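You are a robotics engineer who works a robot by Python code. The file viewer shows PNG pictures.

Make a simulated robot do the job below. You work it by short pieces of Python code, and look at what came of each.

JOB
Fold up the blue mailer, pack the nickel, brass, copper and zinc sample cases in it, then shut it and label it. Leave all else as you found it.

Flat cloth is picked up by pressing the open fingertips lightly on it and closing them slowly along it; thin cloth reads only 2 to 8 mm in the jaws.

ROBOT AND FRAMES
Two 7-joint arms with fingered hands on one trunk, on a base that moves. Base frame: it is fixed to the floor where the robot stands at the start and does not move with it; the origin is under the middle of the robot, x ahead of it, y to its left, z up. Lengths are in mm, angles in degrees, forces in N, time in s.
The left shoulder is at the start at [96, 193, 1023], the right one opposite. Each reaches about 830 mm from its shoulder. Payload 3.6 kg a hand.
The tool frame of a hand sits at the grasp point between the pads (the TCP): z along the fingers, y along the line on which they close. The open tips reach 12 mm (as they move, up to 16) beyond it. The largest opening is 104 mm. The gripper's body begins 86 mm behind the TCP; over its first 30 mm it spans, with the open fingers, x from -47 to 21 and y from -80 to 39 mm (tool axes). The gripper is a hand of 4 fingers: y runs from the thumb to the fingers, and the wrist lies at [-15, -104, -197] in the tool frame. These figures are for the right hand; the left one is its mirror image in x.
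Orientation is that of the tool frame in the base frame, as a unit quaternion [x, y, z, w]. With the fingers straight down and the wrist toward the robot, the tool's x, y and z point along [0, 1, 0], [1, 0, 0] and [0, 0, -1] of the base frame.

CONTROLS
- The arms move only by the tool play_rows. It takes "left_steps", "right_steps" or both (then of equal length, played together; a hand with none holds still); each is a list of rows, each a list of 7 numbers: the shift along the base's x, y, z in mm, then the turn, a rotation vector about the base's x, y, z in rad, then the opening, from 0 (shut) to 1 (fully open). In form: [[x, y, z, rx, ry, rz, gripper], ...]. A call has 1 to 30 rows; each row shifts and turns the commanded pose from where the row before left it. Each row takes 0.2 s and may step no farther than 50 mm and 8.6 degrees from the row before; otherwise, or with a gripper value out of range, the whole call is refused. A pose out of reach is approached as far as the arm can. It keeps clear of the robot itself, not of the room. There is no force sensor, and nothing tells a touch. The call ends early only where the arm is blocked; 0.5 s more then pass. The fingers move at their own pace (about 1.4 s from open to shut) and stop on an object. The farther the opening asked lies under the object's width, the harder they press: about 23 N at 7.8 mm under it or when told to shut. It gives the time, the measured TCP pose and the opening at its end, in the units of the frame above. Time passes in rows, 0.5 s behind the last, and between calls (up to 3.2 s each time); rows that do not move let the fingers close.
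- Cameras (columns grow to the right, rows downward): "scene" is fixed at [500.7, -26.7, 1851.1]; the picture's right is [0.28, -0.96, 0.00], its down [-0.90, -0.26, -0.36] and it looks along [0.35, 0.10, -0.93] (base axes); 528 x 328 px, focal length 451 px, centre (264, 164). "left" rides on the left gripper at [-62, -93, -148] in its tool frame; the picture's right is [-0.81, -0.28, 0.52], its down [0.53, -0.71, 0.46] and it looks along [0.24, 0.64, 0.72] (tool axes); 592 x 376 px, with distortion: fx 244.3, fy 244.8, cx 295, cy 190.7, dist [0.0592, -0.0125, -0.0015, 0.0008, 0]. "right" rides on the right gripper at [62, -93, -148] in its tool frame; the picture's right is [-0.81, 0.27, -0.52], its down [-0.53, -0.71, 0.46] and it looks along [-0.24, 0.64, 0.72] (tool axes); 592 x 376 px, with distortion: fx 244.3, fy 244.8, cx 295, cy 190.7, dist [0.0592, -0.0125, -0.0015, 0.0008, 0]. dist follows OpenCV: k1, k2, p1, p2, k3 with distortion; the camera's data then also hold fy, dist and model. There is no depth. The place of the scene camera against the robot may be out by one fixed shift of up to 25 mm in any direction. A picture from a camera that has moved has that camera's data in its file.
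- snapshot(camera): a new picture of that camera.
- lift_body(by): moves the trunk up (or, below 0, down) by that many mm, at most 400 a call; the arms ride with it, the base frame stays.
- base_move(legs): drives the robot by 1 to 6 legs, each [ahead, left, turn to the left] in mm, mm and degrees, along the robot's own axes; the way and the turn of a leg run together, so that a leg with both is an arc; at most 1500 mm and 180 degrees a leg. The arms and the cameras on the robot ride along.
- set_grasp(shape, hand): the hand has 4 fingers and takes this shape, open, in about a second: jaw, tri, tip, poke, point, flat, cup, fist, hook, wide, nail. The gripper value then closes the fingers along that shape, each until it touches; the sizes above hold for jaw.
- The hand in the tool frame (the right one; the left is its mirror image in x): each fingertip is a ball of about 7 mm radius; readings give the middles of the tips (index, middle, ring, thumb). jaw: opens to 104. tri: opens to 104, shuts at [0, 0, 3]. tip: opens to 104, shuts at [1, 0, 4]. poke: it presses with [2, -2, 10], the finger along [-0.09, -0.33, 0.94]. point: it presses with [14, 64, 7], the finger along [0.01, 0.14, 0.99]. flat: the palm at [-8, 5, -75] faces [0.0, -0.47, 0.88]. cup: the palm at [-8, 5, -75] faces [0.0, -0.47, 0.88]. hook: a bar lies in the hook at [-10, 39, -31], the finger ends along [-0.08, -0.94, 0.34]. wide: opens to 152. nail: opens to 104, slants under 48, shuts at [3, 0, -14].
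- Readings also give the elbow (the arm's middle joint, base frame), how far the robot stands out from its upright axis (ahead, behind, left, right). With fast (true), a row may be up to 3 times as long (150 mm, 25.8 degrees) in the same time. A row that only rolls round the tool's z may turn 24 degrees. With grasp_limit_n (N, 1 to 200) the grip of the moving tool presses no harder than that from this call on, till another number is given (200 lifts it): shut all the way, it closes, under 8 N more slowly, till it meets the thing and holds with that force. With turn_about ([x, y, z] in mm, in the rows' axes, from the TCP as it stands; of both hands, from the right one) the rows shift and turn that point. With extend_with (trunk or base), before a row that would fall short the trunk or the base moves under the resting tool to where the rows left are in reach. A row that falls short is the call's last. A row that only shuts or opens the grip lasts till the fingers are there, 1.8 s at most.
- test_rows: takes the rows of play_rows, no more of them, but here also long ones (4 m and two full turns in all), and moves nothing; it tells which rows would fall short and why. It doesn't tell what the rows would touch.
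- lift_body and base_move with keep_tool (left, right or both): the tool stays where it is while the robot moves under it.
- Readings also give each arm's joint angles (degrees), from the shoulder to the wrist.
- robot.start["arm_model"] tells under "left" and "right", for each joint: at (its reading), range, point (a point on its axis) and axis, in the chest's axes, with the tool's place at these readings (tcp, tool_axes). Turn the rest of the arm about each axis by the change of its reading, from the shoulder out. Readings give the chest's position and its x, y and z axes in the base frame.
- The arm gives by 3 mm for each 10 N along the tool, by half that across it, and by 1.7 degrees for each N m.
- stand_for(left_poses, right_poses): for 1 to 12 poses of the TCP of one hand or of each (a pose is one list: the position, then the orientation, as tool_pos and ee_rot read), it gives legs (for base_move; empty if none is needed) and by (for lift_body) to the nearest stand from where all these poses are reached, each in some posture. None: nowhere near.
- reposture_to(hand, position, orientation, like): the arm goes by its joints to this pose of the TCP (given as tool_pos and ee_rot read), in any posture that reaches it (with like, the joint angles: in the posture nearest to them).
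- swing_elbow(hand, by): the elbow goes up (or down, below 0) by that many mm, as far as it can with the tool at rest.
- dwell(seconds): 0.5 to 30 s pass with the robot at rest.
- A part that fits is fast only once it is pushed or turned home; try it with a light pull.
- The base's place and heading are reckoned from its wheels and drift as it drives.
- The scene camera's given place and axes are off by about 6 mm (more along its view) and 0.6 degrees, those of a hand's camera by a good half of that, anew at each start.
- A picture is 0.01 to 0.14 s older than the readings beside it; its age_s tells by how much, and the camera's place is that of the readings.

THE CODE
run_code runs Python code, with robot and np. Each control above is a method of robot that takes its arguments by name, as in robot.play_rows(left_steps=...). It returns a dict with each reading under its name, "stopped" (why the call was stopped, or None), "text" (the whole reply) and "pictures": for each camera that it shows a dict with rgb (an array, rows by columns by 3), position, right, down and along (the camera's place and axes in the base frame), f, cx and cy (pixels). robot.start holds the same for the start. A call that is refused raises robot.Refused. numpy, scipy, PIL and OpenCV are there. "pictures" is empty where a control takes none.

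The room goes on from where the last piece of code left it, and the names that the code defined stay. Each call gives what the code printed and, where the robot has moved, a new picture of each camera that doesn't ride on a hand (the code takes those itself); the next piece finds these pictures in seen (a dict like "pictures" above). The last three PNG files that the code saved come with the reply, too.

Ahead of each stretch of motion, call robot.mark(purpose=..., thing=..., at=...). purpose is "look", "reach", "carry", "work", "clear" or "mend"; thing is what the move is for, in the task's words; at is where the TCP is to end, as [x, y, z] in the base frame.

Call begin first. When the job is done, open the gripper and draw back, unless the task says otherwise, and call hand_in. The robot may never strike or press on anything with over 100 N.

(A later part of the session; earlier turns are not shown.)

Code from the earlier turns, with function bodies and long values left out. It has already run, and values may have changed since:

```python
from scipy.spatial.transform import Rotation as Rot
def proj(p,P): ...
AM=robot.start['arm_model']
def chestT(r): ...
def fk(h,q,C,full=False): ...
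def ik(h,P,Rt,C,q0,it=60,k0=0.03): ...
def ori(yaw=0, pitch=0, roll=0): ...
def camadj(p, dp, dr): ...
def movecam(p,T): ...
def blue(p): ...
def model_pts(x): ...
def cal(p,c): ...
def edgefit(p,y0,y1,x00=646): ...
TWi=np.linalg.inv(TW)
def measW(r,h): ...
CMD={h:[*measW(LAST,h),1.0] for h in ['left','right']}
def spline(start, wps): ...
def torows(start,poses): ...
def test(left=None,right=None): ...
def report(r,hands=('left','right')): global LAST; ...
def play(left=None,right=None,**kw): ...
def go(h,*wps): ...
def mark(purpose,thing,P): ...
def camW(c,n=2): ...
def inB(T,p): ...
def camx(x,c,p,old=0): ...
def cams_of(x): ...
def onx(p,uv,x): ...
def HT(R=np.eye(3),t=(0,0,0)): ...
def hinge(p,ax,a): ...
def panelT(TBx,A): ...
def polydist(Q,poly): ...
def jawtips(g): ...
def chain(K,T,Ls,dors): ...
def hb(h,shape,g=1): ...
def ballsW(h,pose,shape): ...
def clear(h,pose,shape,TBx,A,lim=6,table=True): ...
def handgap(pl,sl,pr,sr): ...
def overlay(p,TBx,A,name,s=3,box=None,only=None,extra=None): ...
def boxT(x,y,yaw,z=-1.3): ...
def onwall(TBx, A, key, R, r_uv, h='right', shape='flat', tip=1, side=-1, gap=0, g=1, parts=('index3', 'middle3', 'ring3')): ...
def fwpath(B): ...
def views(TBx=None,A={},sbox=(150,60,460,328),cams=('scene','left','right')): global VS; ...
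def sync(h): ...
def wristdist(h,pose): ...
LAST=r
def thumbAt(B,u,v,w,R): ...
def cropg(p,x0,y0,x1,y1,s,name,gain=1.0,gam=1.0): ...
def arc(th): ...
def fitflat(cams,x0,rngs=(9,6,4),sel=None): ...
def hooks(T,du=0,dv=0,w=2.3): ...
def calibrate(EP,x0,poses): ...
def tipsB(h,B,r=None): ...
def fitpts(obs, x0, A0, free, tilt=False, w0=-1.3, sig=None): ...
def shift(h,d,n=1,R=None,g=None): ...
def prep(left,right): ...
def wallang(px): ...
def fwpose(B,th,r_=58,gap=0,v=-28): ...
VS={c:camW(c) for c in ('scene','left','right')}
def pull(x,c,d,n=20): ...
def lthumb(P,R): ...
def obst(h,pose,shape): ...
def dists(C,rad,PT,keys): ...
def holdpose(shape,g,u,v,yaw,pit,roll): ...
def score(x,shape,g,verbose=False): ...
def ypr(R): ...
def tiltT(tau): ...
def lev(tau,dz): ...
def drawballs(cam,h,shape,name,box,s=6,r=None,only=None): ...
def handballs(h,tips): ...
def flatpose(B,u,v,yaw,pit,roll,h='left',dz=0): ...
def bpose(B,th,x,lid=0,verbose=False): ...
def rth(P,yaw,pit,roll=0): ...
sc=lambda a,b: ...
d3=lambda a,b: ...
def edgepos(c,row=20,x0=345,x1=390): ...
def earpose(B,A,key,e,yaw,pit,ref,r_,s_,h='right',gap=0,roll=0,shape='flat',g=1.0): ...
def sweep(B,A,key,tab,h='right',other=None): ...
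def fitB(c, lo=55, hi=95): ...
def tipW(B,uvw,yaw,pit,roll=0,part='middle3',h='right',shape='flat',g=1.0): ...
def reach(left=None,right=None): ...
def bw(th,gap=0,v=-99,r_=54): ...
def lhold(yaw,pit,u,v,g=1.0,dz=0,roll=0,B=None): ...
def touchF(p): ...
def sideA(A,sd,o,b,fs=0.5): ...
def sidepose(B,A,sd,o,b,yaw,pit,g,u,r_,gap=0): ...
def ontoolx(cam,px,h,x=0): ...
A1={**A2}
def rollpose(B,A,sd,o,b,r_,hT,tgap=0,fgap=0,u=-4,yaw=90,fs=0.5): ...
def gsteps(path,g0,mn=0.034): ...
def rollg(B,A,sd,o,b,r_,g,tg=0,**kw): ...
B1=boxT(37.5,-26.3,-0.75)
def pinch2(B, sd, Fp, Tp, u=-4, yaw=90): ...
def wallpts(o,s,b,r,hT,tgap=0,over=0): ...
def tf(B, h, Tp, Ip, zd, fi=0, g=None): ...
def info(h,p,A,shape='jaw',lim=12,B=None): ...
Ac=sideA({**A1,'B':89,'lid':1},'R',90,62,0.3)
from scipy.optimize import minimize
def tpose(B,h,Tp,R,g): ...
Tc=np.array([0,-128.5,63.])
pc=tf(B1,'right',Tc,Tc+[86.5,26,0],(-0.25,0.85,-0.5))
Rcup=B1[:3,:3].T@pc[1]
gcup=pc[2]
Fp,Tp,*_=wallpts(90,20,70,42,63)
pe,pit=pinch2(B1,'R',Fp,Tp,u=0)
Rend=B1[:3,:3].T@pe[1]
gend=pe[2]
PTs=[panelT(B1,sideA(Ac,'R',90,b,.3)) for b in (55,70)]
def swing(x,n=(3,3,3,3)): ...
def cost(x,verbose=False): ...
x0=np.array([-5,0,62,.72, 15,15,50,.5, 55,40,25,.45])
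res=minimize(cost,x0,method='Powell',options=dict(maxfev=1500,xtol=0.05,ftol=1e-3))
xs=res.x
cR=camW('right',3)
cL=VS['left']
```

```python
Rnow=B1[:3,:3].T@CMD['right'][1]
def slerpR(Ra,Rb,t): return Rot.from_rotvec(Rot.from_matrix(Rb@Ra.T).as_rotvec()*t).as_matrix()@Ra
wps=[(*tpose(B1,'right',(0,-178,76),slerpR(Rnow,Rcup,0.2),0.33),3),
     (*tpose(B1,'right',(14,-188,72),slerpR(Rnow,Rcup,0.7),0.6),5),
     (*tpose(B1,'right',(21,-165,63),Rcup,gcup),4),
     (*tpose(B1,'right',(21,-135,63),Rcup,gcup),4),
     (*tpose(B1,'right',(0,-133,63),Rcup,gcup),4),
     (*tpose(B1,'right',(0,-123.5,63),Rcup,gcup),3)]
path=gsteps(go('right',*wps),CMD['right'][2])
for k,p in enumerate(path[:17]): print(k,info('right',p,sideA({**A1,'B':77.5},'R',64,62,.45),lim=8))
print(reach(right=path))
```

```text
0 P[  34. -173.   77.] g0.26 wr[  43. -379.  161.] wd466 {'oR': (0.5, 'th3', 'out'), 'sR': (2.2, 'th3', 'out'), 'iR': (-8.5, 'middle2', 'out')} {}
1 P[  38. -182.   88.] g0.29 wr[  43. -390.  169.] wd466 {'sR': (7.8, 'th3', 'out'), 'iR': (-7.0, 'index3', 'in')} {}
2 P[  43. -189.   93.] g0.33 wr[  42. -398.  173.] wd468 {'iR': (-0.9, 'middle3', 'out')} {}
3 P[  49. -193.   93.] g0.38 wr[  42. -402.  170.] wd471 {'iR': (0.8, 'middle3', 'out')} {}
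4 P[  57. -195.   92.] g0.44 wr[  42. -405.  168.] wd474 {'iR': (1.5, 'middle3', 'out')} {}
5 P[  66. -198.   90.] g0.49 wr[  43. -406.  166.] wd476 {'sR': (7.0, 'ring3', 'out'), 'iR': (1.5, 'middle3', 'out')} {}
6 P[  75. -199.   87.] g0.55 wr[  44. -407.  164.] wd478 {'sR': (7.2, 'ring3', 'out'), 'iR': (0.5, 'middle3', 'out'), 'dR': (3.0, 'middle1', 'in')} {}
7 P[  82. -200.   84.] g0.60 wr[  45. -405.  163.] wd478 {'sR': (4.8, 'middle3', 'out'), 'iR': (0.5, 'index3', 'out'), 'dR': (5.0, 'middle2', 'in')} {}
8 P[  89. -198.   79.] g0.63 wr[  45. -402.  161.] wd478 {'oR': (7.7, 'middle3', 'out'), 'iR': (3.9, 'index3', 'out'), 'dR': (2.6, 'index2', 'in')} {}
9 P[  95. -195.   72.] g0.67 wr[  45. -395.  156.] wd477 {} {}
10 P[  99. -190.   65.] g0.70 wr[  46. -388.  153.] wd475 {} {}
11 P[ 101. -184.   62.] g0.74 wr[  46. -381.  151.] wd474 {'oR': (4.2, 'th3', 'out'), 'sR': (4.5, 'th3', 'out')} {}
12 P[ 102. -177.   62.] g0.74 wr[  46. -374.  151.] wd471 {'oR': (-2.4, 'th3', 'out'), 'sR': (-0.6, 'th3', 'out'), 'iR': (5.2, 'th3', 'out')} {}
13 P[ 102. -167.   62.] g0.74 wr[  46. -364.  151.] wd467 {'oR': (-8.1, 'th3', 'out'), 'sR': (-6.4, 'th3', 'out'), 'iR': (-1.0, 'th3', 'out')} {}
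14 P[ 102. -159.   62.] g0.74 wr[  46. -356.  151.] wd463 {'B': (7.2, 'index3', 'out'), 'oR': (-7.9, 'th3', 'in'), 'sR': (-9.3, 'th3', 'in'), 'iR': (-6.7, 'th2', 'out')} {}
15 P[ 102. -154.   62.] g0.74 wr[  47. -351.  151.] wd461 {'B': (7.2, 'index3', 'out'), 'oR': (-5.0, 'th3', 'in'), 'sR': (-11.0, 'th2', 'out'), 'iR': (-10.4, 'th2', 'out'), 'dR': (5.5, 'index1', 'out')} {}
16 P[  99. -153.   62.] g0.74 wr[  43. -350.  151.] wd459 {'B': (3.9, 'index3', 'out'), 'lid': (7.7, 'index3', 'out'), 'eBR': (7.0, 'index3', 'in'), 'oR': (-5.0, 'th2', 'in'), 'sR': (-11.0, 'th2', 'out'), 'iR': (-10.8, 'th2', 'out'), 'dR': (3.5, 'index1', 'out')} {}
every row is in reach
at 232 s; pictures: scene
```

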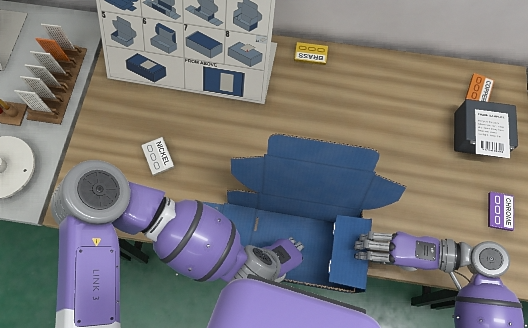

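```python
SWG=swing(xs)
wps=[(*tpose(B1,'right',(2,-139,64),SWG[9][0],0.42),4),
     (*tpose(B1,'right',(10,-137,63),SWG[6][0],0.42),3),
     (*tpose(B1,'right',(17,-137,62),SWG[3][0],0.62),3),
     (*tpose(B1,'right',(21,-137,61),SWG[1][0],gcup),2),
     (*tpose(B1,'right',(21,-135,60),Rcup,gcup),3),
     (*tpose(B1,'right',(0,-133,62),Rcup,gcup),4),
     (*tpose(B1,'right',(0,-123.5,63),Rcup,gcup),3)]
path=gsteps(go('right',*wps),CMD['right'][2])
for k,p in enumerate(path[:17]): print(k,info('right',p,sideA({**A1,'B':77.5},'R',82,62,.45),lim=8))
print(reach(right=path))
```

```text
0 P[  35. -163.   73.] g0.27 wr[  32. -372.  151.] wd459 {'eBR': (5.9, 'ring3', 'out'), 'oR': (5.4, 'middle3', 'in'), 'sR': (-0.1, 'ring3', 'in'), 'iR': (-7.3, 'index3', 'in')} {}
1 P[  40. -159.   79.] g0.32 wr[  11. -370.  146.] wd445 {'sR': (6.4, 'ring3', 'in'), 'iR': (-7.0, 'index3', 'in')} {}
2 P[  46. -156.   85.] g0.37 wr[ -15. -364.  140.] wd428 {'oR': (4.8, 'th3', 'out'), 'iR': (-4.5, 'index3', 'out')} {}
3 P[  51. -155.   87.] g0.42 wr[ -40. -353.  134.] wd410 {'oR': (1.5, 'th3', 'out'), 'sR': (7.5, 'th3', 'out'), 'iR': (-0.4, 'index3', 'out')} {}
4 P[  57. -158.   85.] g0.42 wr[ -69. -338.  127.] wd389 {'oR': (-0.7, 'th3', 'out'), 'sR': (7.0, 'th3', 'out'), 'iR': (2.9, 'index3', 'out')} {}
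5 P[  63. -165.   82.] g0.42 wr[ -93. -319.  126.] wd367 {'oR': (-1.0, 'th3', 'out'), 'sR': (6.7, 'middle3', 'out'), 'iR': (6.2, 'index3', 'out')} {}
6 P[  70. -170.   78.] g0.42 wr[ -95. -310.  133.] wd357 {'oR': (-0.4, 'th3', 'out'), 'sR': (6.2, 'index3', 'out'), 'iR': (6.1, 'index3', 'out')} {}
7 P[  77. -172.   75.] g0.49 wr[ -82. -315.  140.] wd363 {'oR': (-0.1, 'th3', 'out'), 'sR': (6.2, 'index3', 'out'), 'iR': (6.5, 'index3', 'out')} {}
8 P[  84. -174.   71.] g0.55 wr[ -67. -321.  144.] wd372 {'oR': (-0.0, 'th3', 'out'), 'sR': (7.0, 'th3', 'out')} {}
9 P[  90. -174.   68.] g0.62 wr[ -53. -325.  148.] wd380 {'oR': (-0.3, 'th3', 'out'), 'sR': (6.9, 'th3', 'out')} {}
10 P[  98. -172.   64.] g0.68 wr[ -32. -332.  151.] wd396 {'oR': (-0.5, 'th3', 'out'), 'sR': (7.2, 'th3', 'out')} {}
11 P[ 102. -169.   61.] g0.74 wr[  -9. -341.  150.] wd417 {'oR': (-0.2, 'th3', 'out')} {}
12 P[ 102. -164.   60.] g0.74 wr[  12. -348.  149.] wd435 {'oR': (-0.3, 'th3', 'out')} {}
13 P[ 102. -158.   59.] g0.74 wr[  35. -351.  148.] wd454 {'oR': (-1.0, 'th3', 'out')} {}
14 P[ 102. -154.   59.] g0.74 wr[  47. -351.  148.] wd463 {'B': (7.8, 'index3', 'out'), 'oR': (-2.0, 'th3', 'out'), 'sR': (7.7, 'th3', 'out'), 'dR': (7.1, 'index1', 'out')} {}
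15 P[  98. -153.   59.] g0.74 wr[  43. -350.  148.] wd460 {'B': (4.5, 'index3', 'out'), 'eBR': (7.6, 'index3', 'in'), 'oR': (-2.8, 'th3', 'out'), 'sR': (7.1, 'th3', 'out'), 'dR': (5.2, 'index1', 'out')} {}
16 P[  91. -153.   59.] g0.74 wr[  36. -350.  149.] wd454 {'B': (-2.7, 'index3', 'out'), 'lid': (5.3, 'index3', 'out'), 'eBR': (0.7, 'index3', 'in'), 'oR': (-3.1, 'th3', 'out'), 'sR': (6.4, 'th3', 'out'), 'dR': (1.7, 'index1', 'out')} {}
every row is in reach
at 234 s; pictures: scene
```

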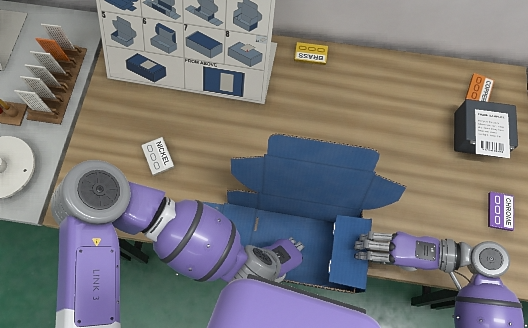

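```python
mark('mend','back wall and right side wall of the blue mailer',wps[-1][0])
r=play(right=path)
print('tips in box',tipsB('right',B1).round(1)); views(); print('B',fitB(VS['scene'],55,99))
```

```text
t 241.2 stopped: None chest [325.6, -59.5, 1193.8]
right W [  79.76 -145.26   58.82] err [-1.25 -2.83 -2.71] [-0.02 -0.22 -0.13] w 75.1 q [45.0, -6.5, 41.2, 97.5, -128.4, 111.9, 172.4] 
   tips [[6.2, 45.3, 4.3], [-10.4, 46.2, 3.6], [-28.3, 46.0, 0.2], [-0.8, -47.0, 3.0]]
tips in box [[  86.2 -100.8   61.1]
 [  88.6 -109.3   47. ]
 [  90.5 -121.    33.2]
 [  -2.4 -127.6   60.3]]
B 88.25
at 244 s; pictures: scene, a.png, b.png, c.png
```

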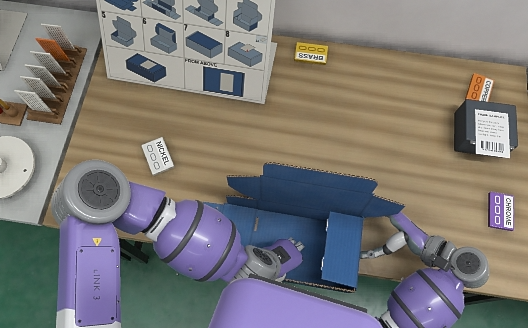

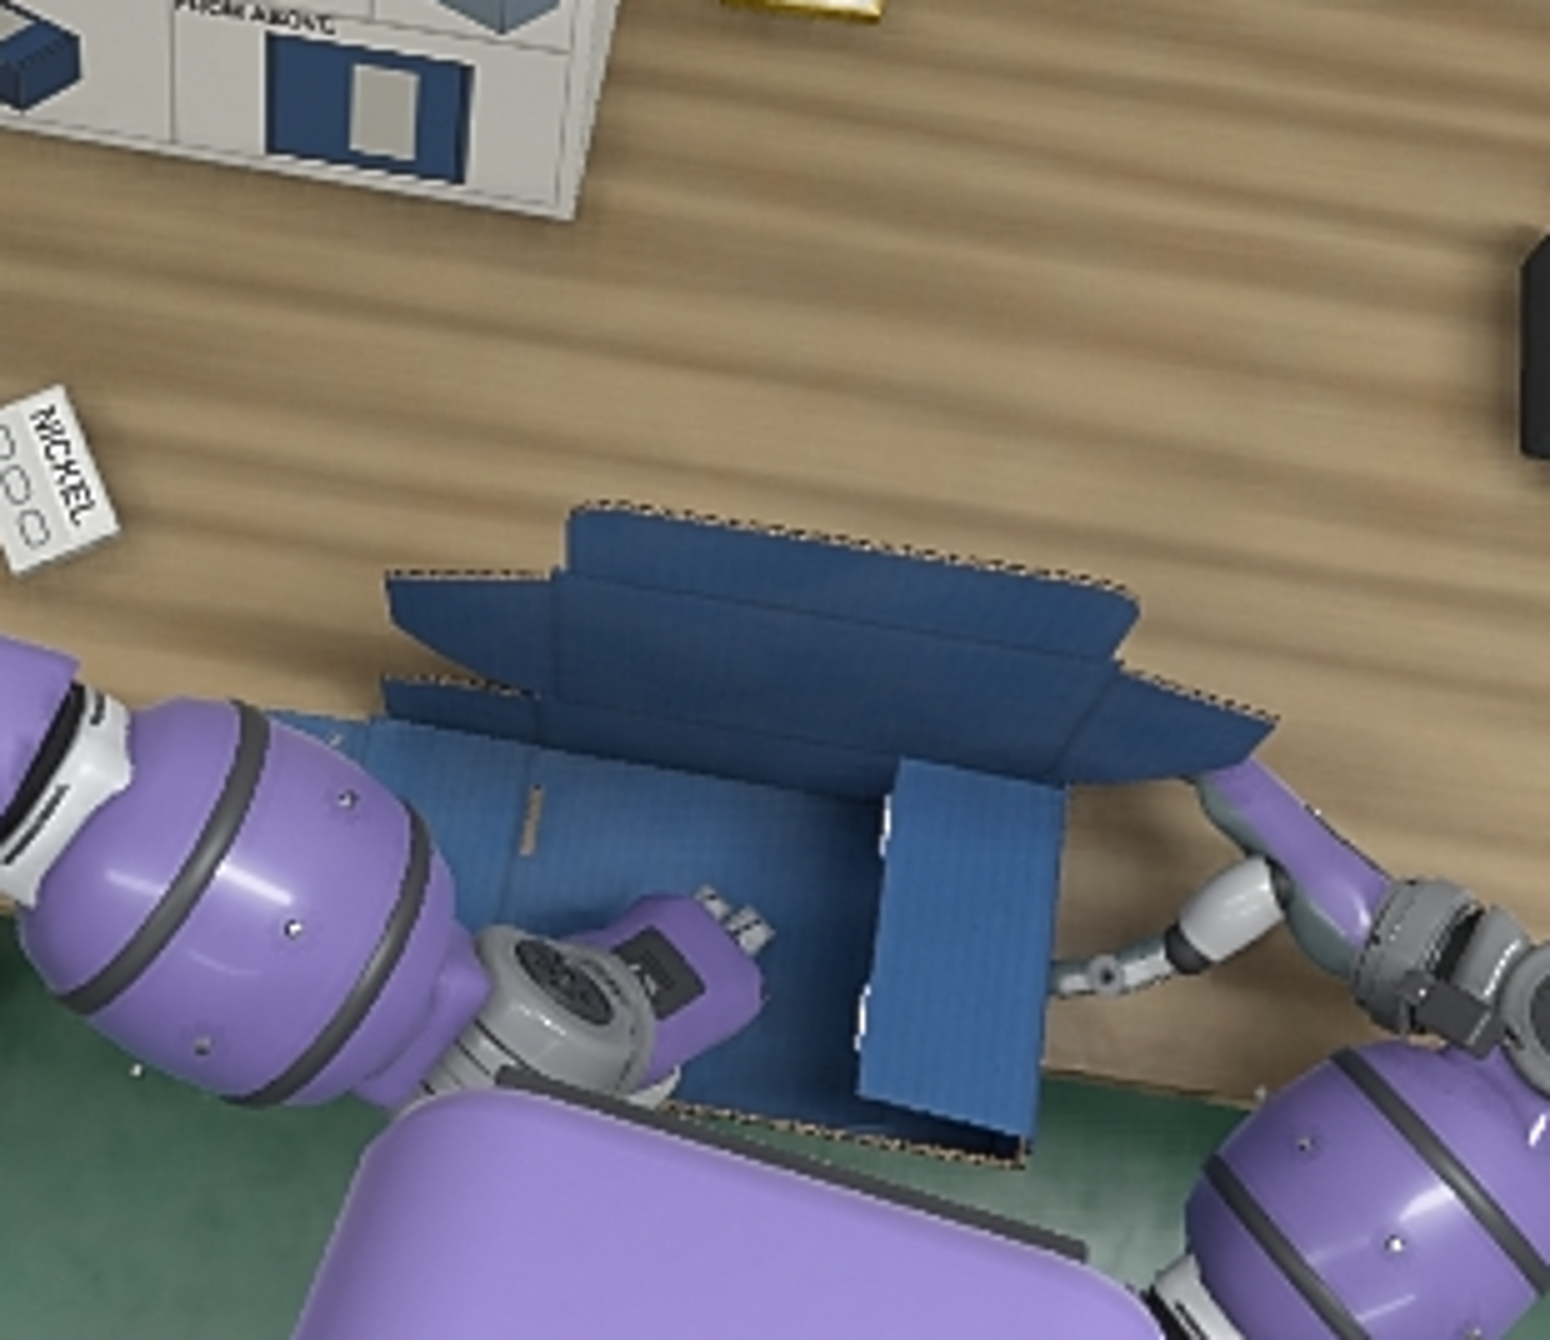

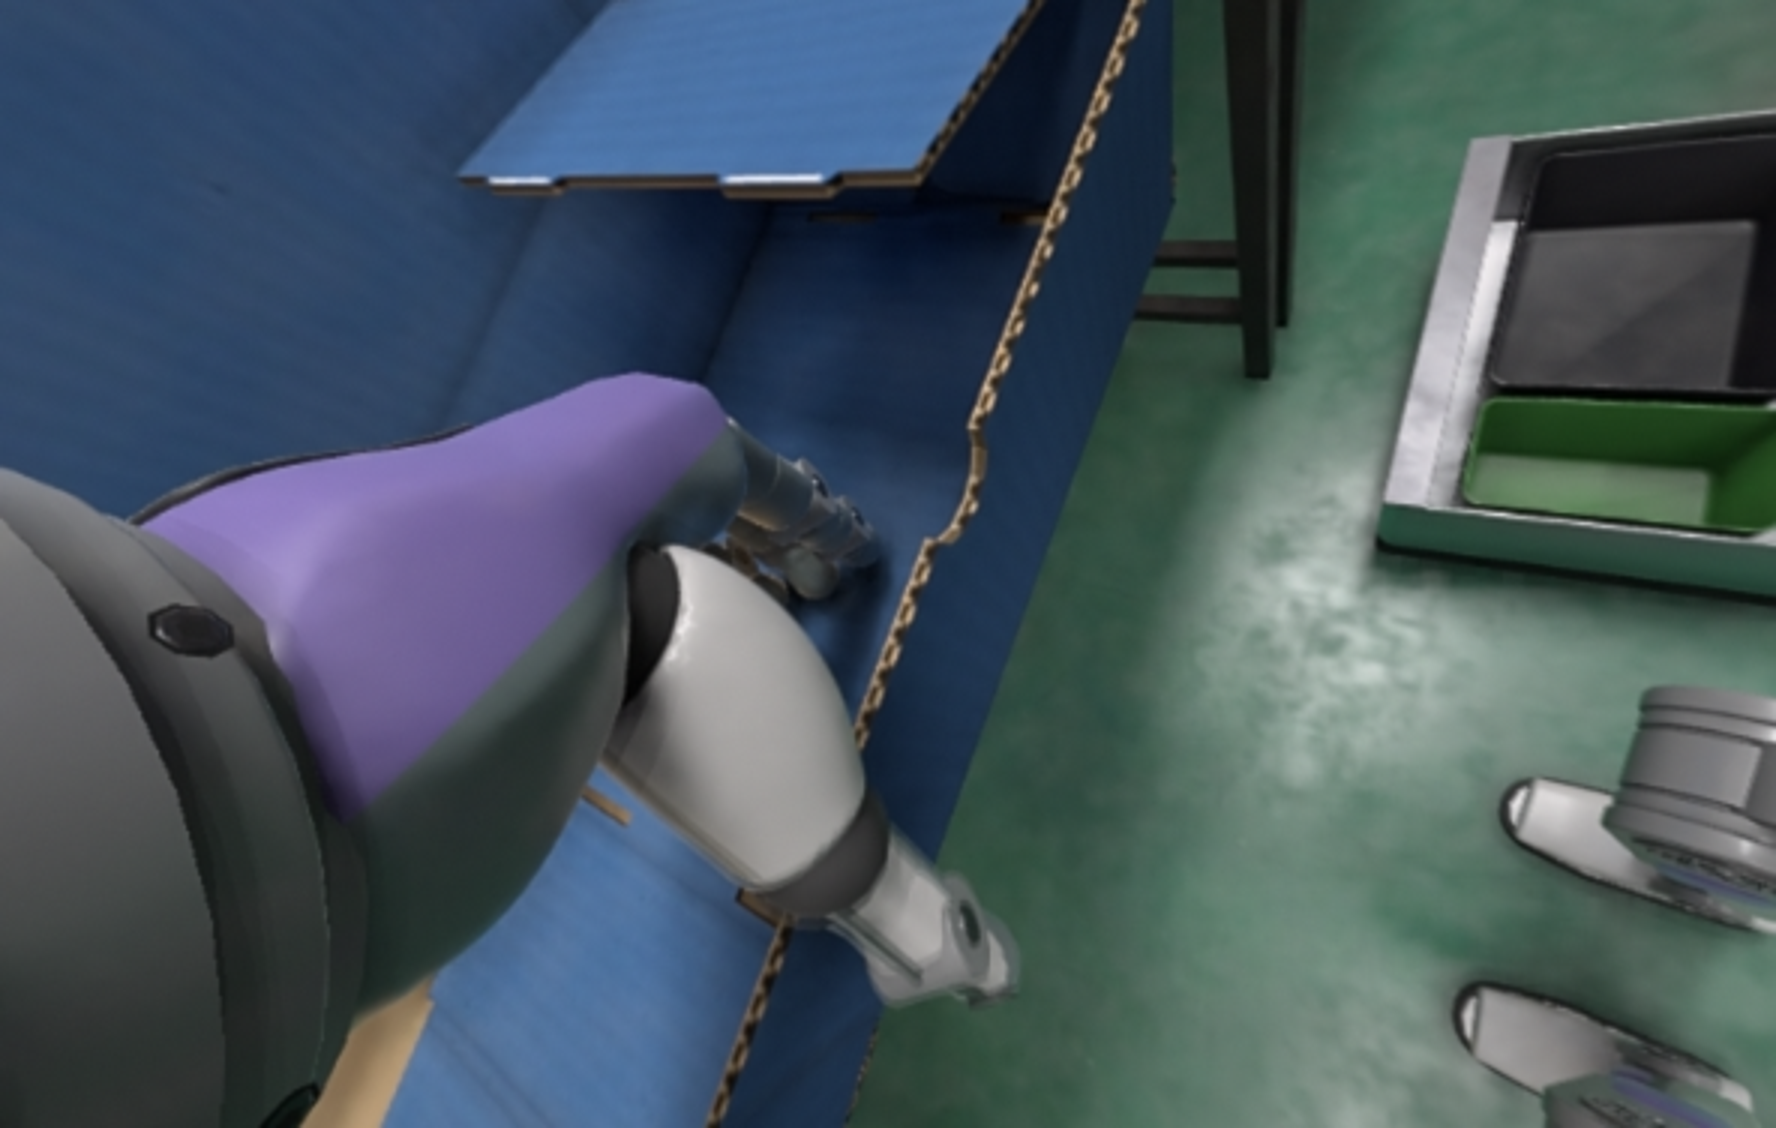

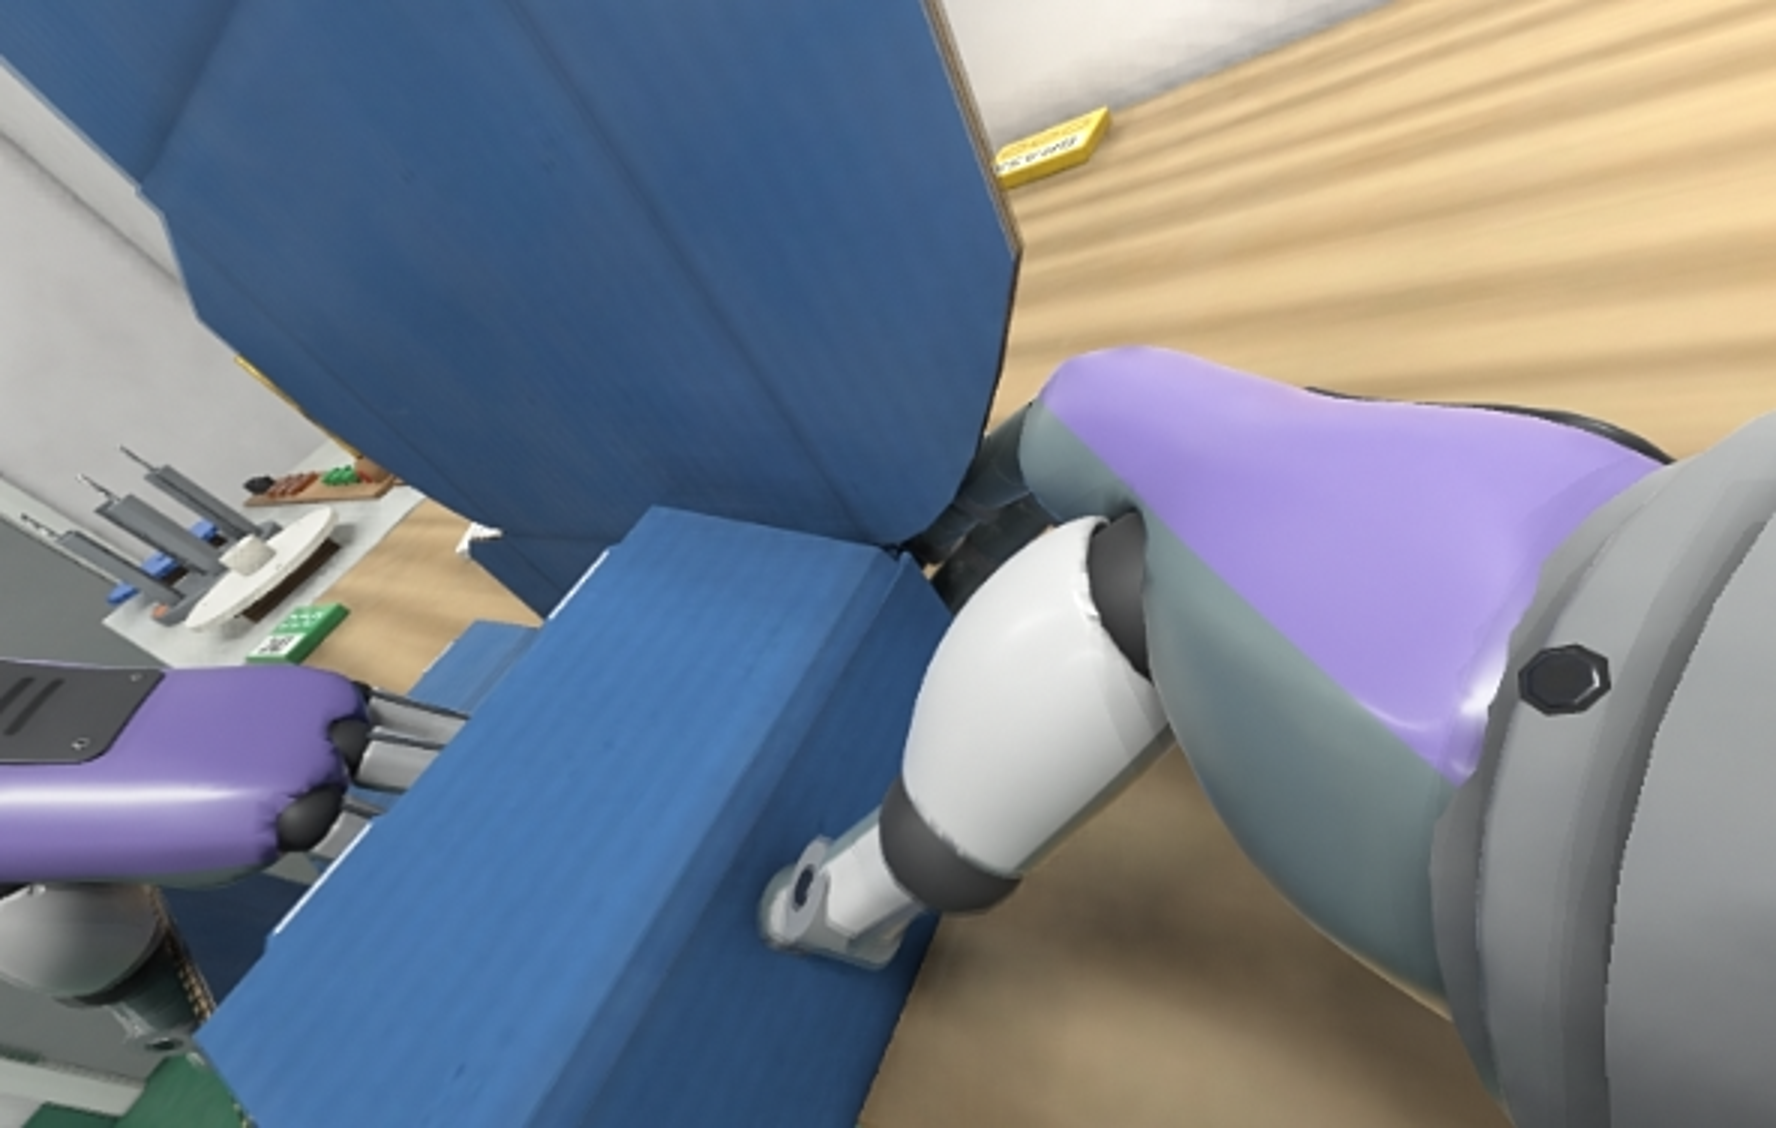

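```python
T2=np.array([0,-122.3,62.])
wps=[(*tpose(B1,'right',T2,SWG[2][0],SWG[2][1]),4),
     (*tpose(B1,'right',T2,SWG[5][0],0.42),4),
     (*tpose(B1,'right',T2,SWG[8][0],0.44),4),
     (*tpose(B1,'right',T2,ori(80,42,4),0.48),3)]
for o,s,b,r_,hT,tg,ov,n in [(90,40,92,45,62,-6,1,3),(90,52,112,46,60,-6,2,3),(90,63,132,46,56,-5,2,3)]:
    Fp,Tp,*_=wallpts(o,s,b,r_,hT,tg,ov); Fp[0]-=3.0; p,pit=pinch2(B1,'R',Fp,Tp,u=0); wps.append((*p,n)); print(b,round(pit),round(p[2],2))
path=gsteps(go('right',*wps),CMD['right'][2]); print([round(p[2],2) for p in path])
t=reach(right=path); print(t)
if t.startswith('every'):
    mark('work','right inner wall of the blue mailer',wps[-1][0])
    r=play(right=path)
    print('tips in box',tipsB('right',B1).round(1)); views(); print('B',fitB(VS['scene'],55,99))
```

```text
92 26 0.45
112 12 0.41
132 0 0.36
[0.74, 0.74, 0.74, 0.74, 0.64, 0.57, 0.49, 0.42, 0.42, 0.42, 0.42, 0.42, 0.42, 0.47, 0.47, 0.47, 0.47, 0.47, 0.47, 0.43, 0.43, 0.43, 0.38, 0.38]
right hand would fall short: row 9 (row 9: the arm would meet the robot's body; short by 3.0 mm and 5.0 degrees; another posture of the arm reaches the last pose; with extend_with the robot looks for a place from which the rows ar
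at 244 s; pictures: scene
```

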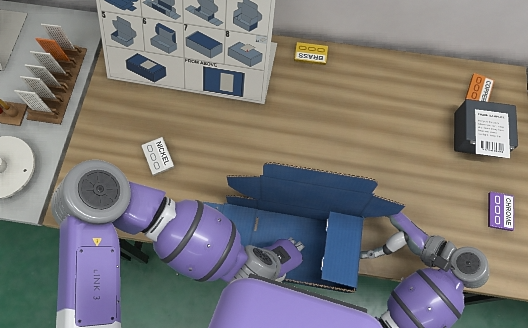

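```python
print(inB(TWi,LAST['right_elbow']).round(0) if 'right_elbow' in LAST else [k for k in LAST if 'elbow' in k])
test(right=path)
for n in [(4,6,5,3),(6,6,6,4)]:
    w2=[(*w[:3],k) for w,k in zip(wps[:4],n)]
    print(n,reach(right=go('right',*w2)))
```

```text
[-188. -151.   93.]
right hand would fall short: row 9 (row 9: the arm would meet the robot's body; short by 3.0 mm and 5.0 degrees; another posture of the arm reaches the last pose; with extend_with the robot looks for a place from which the rows are in reach)
right fingertips at the last pose, as now bent (base frame): [[691.0, -112.0, 860.0], [709.0, -112.0, 860.0], [726.0, -113.0, 864.0], [709.0, -200.0, 858.0]]
(4, 6, 5, 3) right hand would fall short: row 10 (row 10: the arm would meet the robot's body; short by 3.0 mm and 4.0 degrees; another posture of the arm reaches the last pose; with extend_with the robot looks for a place from which the rows 
(6, 6, 6, 4) right hand would fall short: row 12 (row 12: the arm would meet the robot's body; short by 3.0 mm and 4.0 degrees; another posture of the arm reaches the last pose; with extend_with the robot looks for a place from which the rows
at 244 s; pictures: scene
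```

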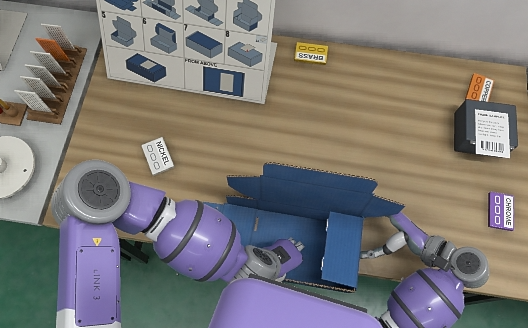

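```python
def selfmotion(h,pose,q0,C=None,step=6,n=40):
    C=TWi@chestT(LAST) if C is None else C; rg=np.array(AM[h]['range']); q,err,m=ik(h,pose[0],pose[1],C,q0); out=[]
    if err[0]>2 or err[1]>1: return []
    for sg in (1,-1):
        qq=q.copy(); prev=None; seq=[]
        for k in range(n):
            p,R,pts,ax=fk(h,qq,C,True); J=np.r_[np.cross(ax,p-pts).T/300,ax.T]; nv=np.linalg.svd(J)[2][-1]
            nv=nv*(np.sign(nv@prev) if prev is not None else sg*np.sign(nv[1])); prev=nv
            seq.append((qq.copy(),pts[3].copy())); q2,e,_=ik(h,pose[0],pose[1],C,qq+nv*step,it=8,k0=0)
            if e[0]>1 or e[1]>0.5 or np.abs(q2-qq).max()<step*0.2: break
            qq=q2
        out.append(seq)
    return out[1][::-1]+out[0][1:]
q=LAST['right_joint angles']
for k in [0,1,3,5,7,9,11,14,17,20,23]:
    s=selfmotion('right',path[k],q)
    if not s: print(k,'none'); continue
    q=s[-1][0] if s[-1][1][1]<s[0][1][1] else s[0][0]
    print(k,'|',s[0][0].round(0),s[0][1].round(0),'|',s[-1][0].round(0),s[-1][1].round(0))
```

```text
0 none
1 | [  51.  -19.   57.  107. -143.  115.  166.] [-169.  -91.  112.] | [  44.  -14.   48.  107. -134.  109.  172.] [-199. -116.   93.]
3 | [  45.  -22.   56.  114. -139.  106.  168.] [-200.  -73.  104.] | [  39.  -19.   50.  114. -134.  101.  172.] [-223.  -90.   91.]
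5 | [  36.  -22.   50.  119. -130.   97.  166.] [-242.  -75.   90.] | [  28.  -15.   41.  119. -125.   88.  172.] [-277. -108.   76.]
7 | [  29.  -23.   49.  122. -123.   89.  158.] [-275.  -67.   87.] | [  12.   -1.   27.  122. -112.   63.  171.] [-360. -175.   73.]
9 | [  29.  -22.   49.  120. -115.   90.  143.] [-276.  -70.   86.] | [  3.  58. -12. 120.  43.   5.  41.] [-346. -431.  215.]
11 | [  25.   -9.   39.  115. -102.   87.  132.] [-295. -136.   71.] | [ 117.   71. -147.  115.   78.   46.   11.] [-187. -458.  358.]
14 | [ 125.   62. -146.  100.   29.   51.   38.] [-140. -435.  380.] | [ 39.   1.  31. 100. -99. 115. 113.] [-214. -190.   83.]
17 | [ 133.   57. -147.  103.    8.   41.   53.] [-124. -422.  409.] | [  41.   10.   17.  103. -102.  115.  112.] [-205. -229.   92.]
20 | [ 137.   54. -146.  110.  -16.   29.   79.] [-114. -412.  429.] | [  42.   12.    8.  110. -113.  115.  117.] [-200. -240.   96.]
23 | [ 139.   49. -145.  112.  -41.   26.  107.] [ -97. -394.  443.] | [  43.   15.    0.  113. -121.  115.  121.] [-193. -250.  101.]
at 244 s; pictures: none, as the robot has not moved
```

```python
PTs=[panelT(B1,sideA(Ac,'R',90,b,.4)) for b in (78,88)]
Rend=ori(80,36,6); gend=0.46
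Tc=np.array([0,-128.5,64.])
def cost2(x,xmin,verbose=False):
    c=0; Rp,gp=Rcup,gcup; S=swing(x)
    for k,(R,g) in enumerate(S):
        p=tpose(B1,'right',Tc,R,g); C,rad,nm=ballsW('right',p,'jaw'); nt=nm!='th3'
        want=6 if 1<=k<len(S)-1 else 1
        d=dists(C,rad,PTs[0],('oR','sR','iR','dR','lid','B','eBR')); th=np.char.startswith(nm.astype(str),'th')
        for key,v in d.items():
            wv=np.where(nt,np.where(th,3.0,want),-20); c+=(np.maximum(wv-v,0)**2).sum()*0.5
        low=(C[:,2]-rad).min(); c+=max(20-low,0)**2*0.3
        w=p[0]+p[1]@np.array([-15,-104,-197.]); c+=max(xmin-w[0],0)**2*0.05
        c+=np.degrees(Rot.from_matrix(R@Rp.T).magnitude())**2*0.1+((g-gp)*60)**2*0.1; Rp,gp=R,g
        if verbose: print(k,ypr(R),round(low),info('right',p,sideA(Ac,'R',90,78,.4),lim=6))
    return c
res=minimize(cost2,xs,args=(-45,),method='Powell',options=dict(maxfev=1500,xtol=0.05,ftol=1e-3)); xs2=res.x; print(res.fun,xs2.round(2)); cost2(xs2,-45,True)
T2=np.array([0,-122.3,64.])
w2=[(*tpose(B1,'right',T2,ori(*xs2[i:i+3]),xs2[i+3]),4) for i in (0,4,8)]+[(*tpose(B1,'right',T2,Rend,gend),3)]
path2=gsteps(go('right',*w2,*wps[4:]),CMD['right'][2]); print(reach(right=path2))
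```

```text
224.94948577432777 [-6.13 -2.07 68.05  0.74 25.94 32.03 72.44  0.5  54.01 52.72 30.46  0.39]
0 [ 3.5 -5.2 62.1] 29 P[  81. -152.   63.] g0.74 wr[   5. -345.  146.] wd429 {'B': (1.6, 'index3', 'out'), 'eBR': (3.5, 'index3', 'in'), 'oR': (0.0, 'th3', 'out')} {}
1 [-3.4 -3.8 65. ] 30 P[  81. -159.   63.] g0.74 wr[ -23. -342.  136.] wd414 {'B': (5.9, 'index3', 'out'), 'oR': (0.0, 'th3', 'out')} {}
2 [-6.1 -2.1 68.1] 30 P[  81. -162.   64.] g0.74 wr[ -38. -341.  125.] wd410 {'oR': (0.0, 'th3', 'out')} {}
3 [-1.4  3.5 71.1] 33 P[  77. -163.   65.] g0.66 wr[ -46. -343.  113.] wd413 {'oR': (-0.0, 'th3', 'out')} {}
4 [10.3 16.  73.2] 37 P[  73. -163.   67.] g0.58 wr[ -53. -344.   99.] wd418 {'oR': (-0.0, 'th3', 'out'), 'sR': (5.2, 'index3', 'out'), 'dR': (5.0, 'index3', 'in')} {}
5 [25.9 32.  72.4] 37 P[  68. -162.   70.] g0.50 wr[ -59. -345.   89.] wd422 {'oR': (0.0, 'th3', 'out'), 'sR': (4.1, 'index3', 'out'), 'dR': (5.8, 'index3', 'in')} {}
6 [41.3 46.9 62.8] 37 P[  65. -161.   75.] g0.46 wr[ -60. -345.   89.] wd422 {'oR': (0.0, 'th3', 'out'), 'sR': (5.2, 'index3', 'out'), 'iR': (5.8, 'index3', 'out'), 'dR': (5.9, 'middle2', 'in')} {}
7 [49.4 52.7 45.4] 44 P[  59. -156.   81.] g0.42 wr[ -59. -345.   96.] wd417 {'oR': (-0.0, 'th3', 'out'), 'sR': (4.0, 'middle3', 'out'), 'iR': (4.7, 'middle3', 'out'), 'dR': (3.9, 'ring2', 'in')} {}
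8 [54.  52.7 30.5] 54 P[  54. -152.   84.] g0.39 wr[ -53. -347.  108.] wd414 {'oR': (0.1, 'th3', 'out'), 'sR': (4.9, 'middle3', 'out'), 'iR': (4.4, 'middle3', 'out')} {}
9 [61.5 48.6 19.5] 55 P[  51. -145.   86.] g0.41 wr[ -28. -349.  130.] wd417 {'oR': (-0.1, 'th3', 'out'), 'iR': (5.9, 'ring3', 'out')} {}
10 [72.2 41.7 10.3] 54 P[  46. -138.   86.] g0.44 wr[   7. -345.  160.] wd422 {'oR': (0.2, 'th3', 'out'), 'iR': (3.2, 'middle3', 'out')} {}
11 [80. 36.  6.] 55 P[  42. -133.   85.] g0.46 wr[  30. -334.  181.] wd425 {'oR': (0.0, 'th3', 'out'), 'iR': (-1.0, 'middle3', 'out')} {}
every row is in reach
at 244 s; pictures: scene
```

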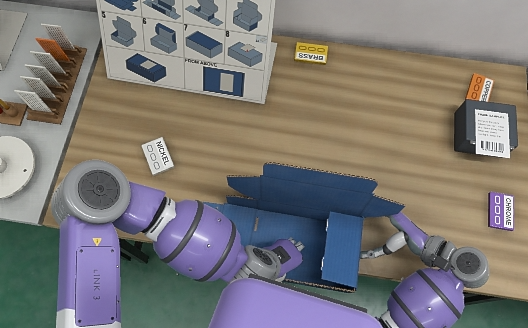

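```python
w2=[(*tpose(B1,'right',T2+[du,0,0],ori(*xs2[i:i+3]),xs2[i+3]),4) for i,du in ((0,0),(4,-2),(8,-2))]+[(*tpose(B1,'right',T2+[-1,0,-1],Rend,gend),3)]
path2=gsteps(go('right',*w2,*wps[4:]),CMD['right'][2]); t=reach(right=path2); print(t)
if t.startswith('every'):
    mark('work','right inner wall of the blue mailer',wps[-1][0])
    r=play(right=path2)
    print('tips in box',tipsB('right',B1).round(1)); views(); print('B',fitB(VS['scene'],55,99))
```

```text
every row is in reach
t 250.2 stopped: None chest [323.5, -59.4, 1194.7]
right W [  36.17 -119.56   72.72] err [-0.06  3.96 13.62] [ 2.59 -0.52  0.24] w 42.7 q [45.6, 32.1, -12.1, 112.9, -104.8, 98.3, 128.3] 
   tips [[6.1, 28.0, 3.4], [-10.6, 27.7, 3.4], [-27.5, 22.5, 1.0], [0.1, -28.7, 3.0]]
tips in box [[  -6.3  -65.2   71.7]
 [  10.4  -65.4   71.8]
 [  27.3  -70.6   74.1]
 [  -0.1 -121.8   69.9]]
B 76.5
at 250 s; pictures: scene, a.png, b.png, c.png
```

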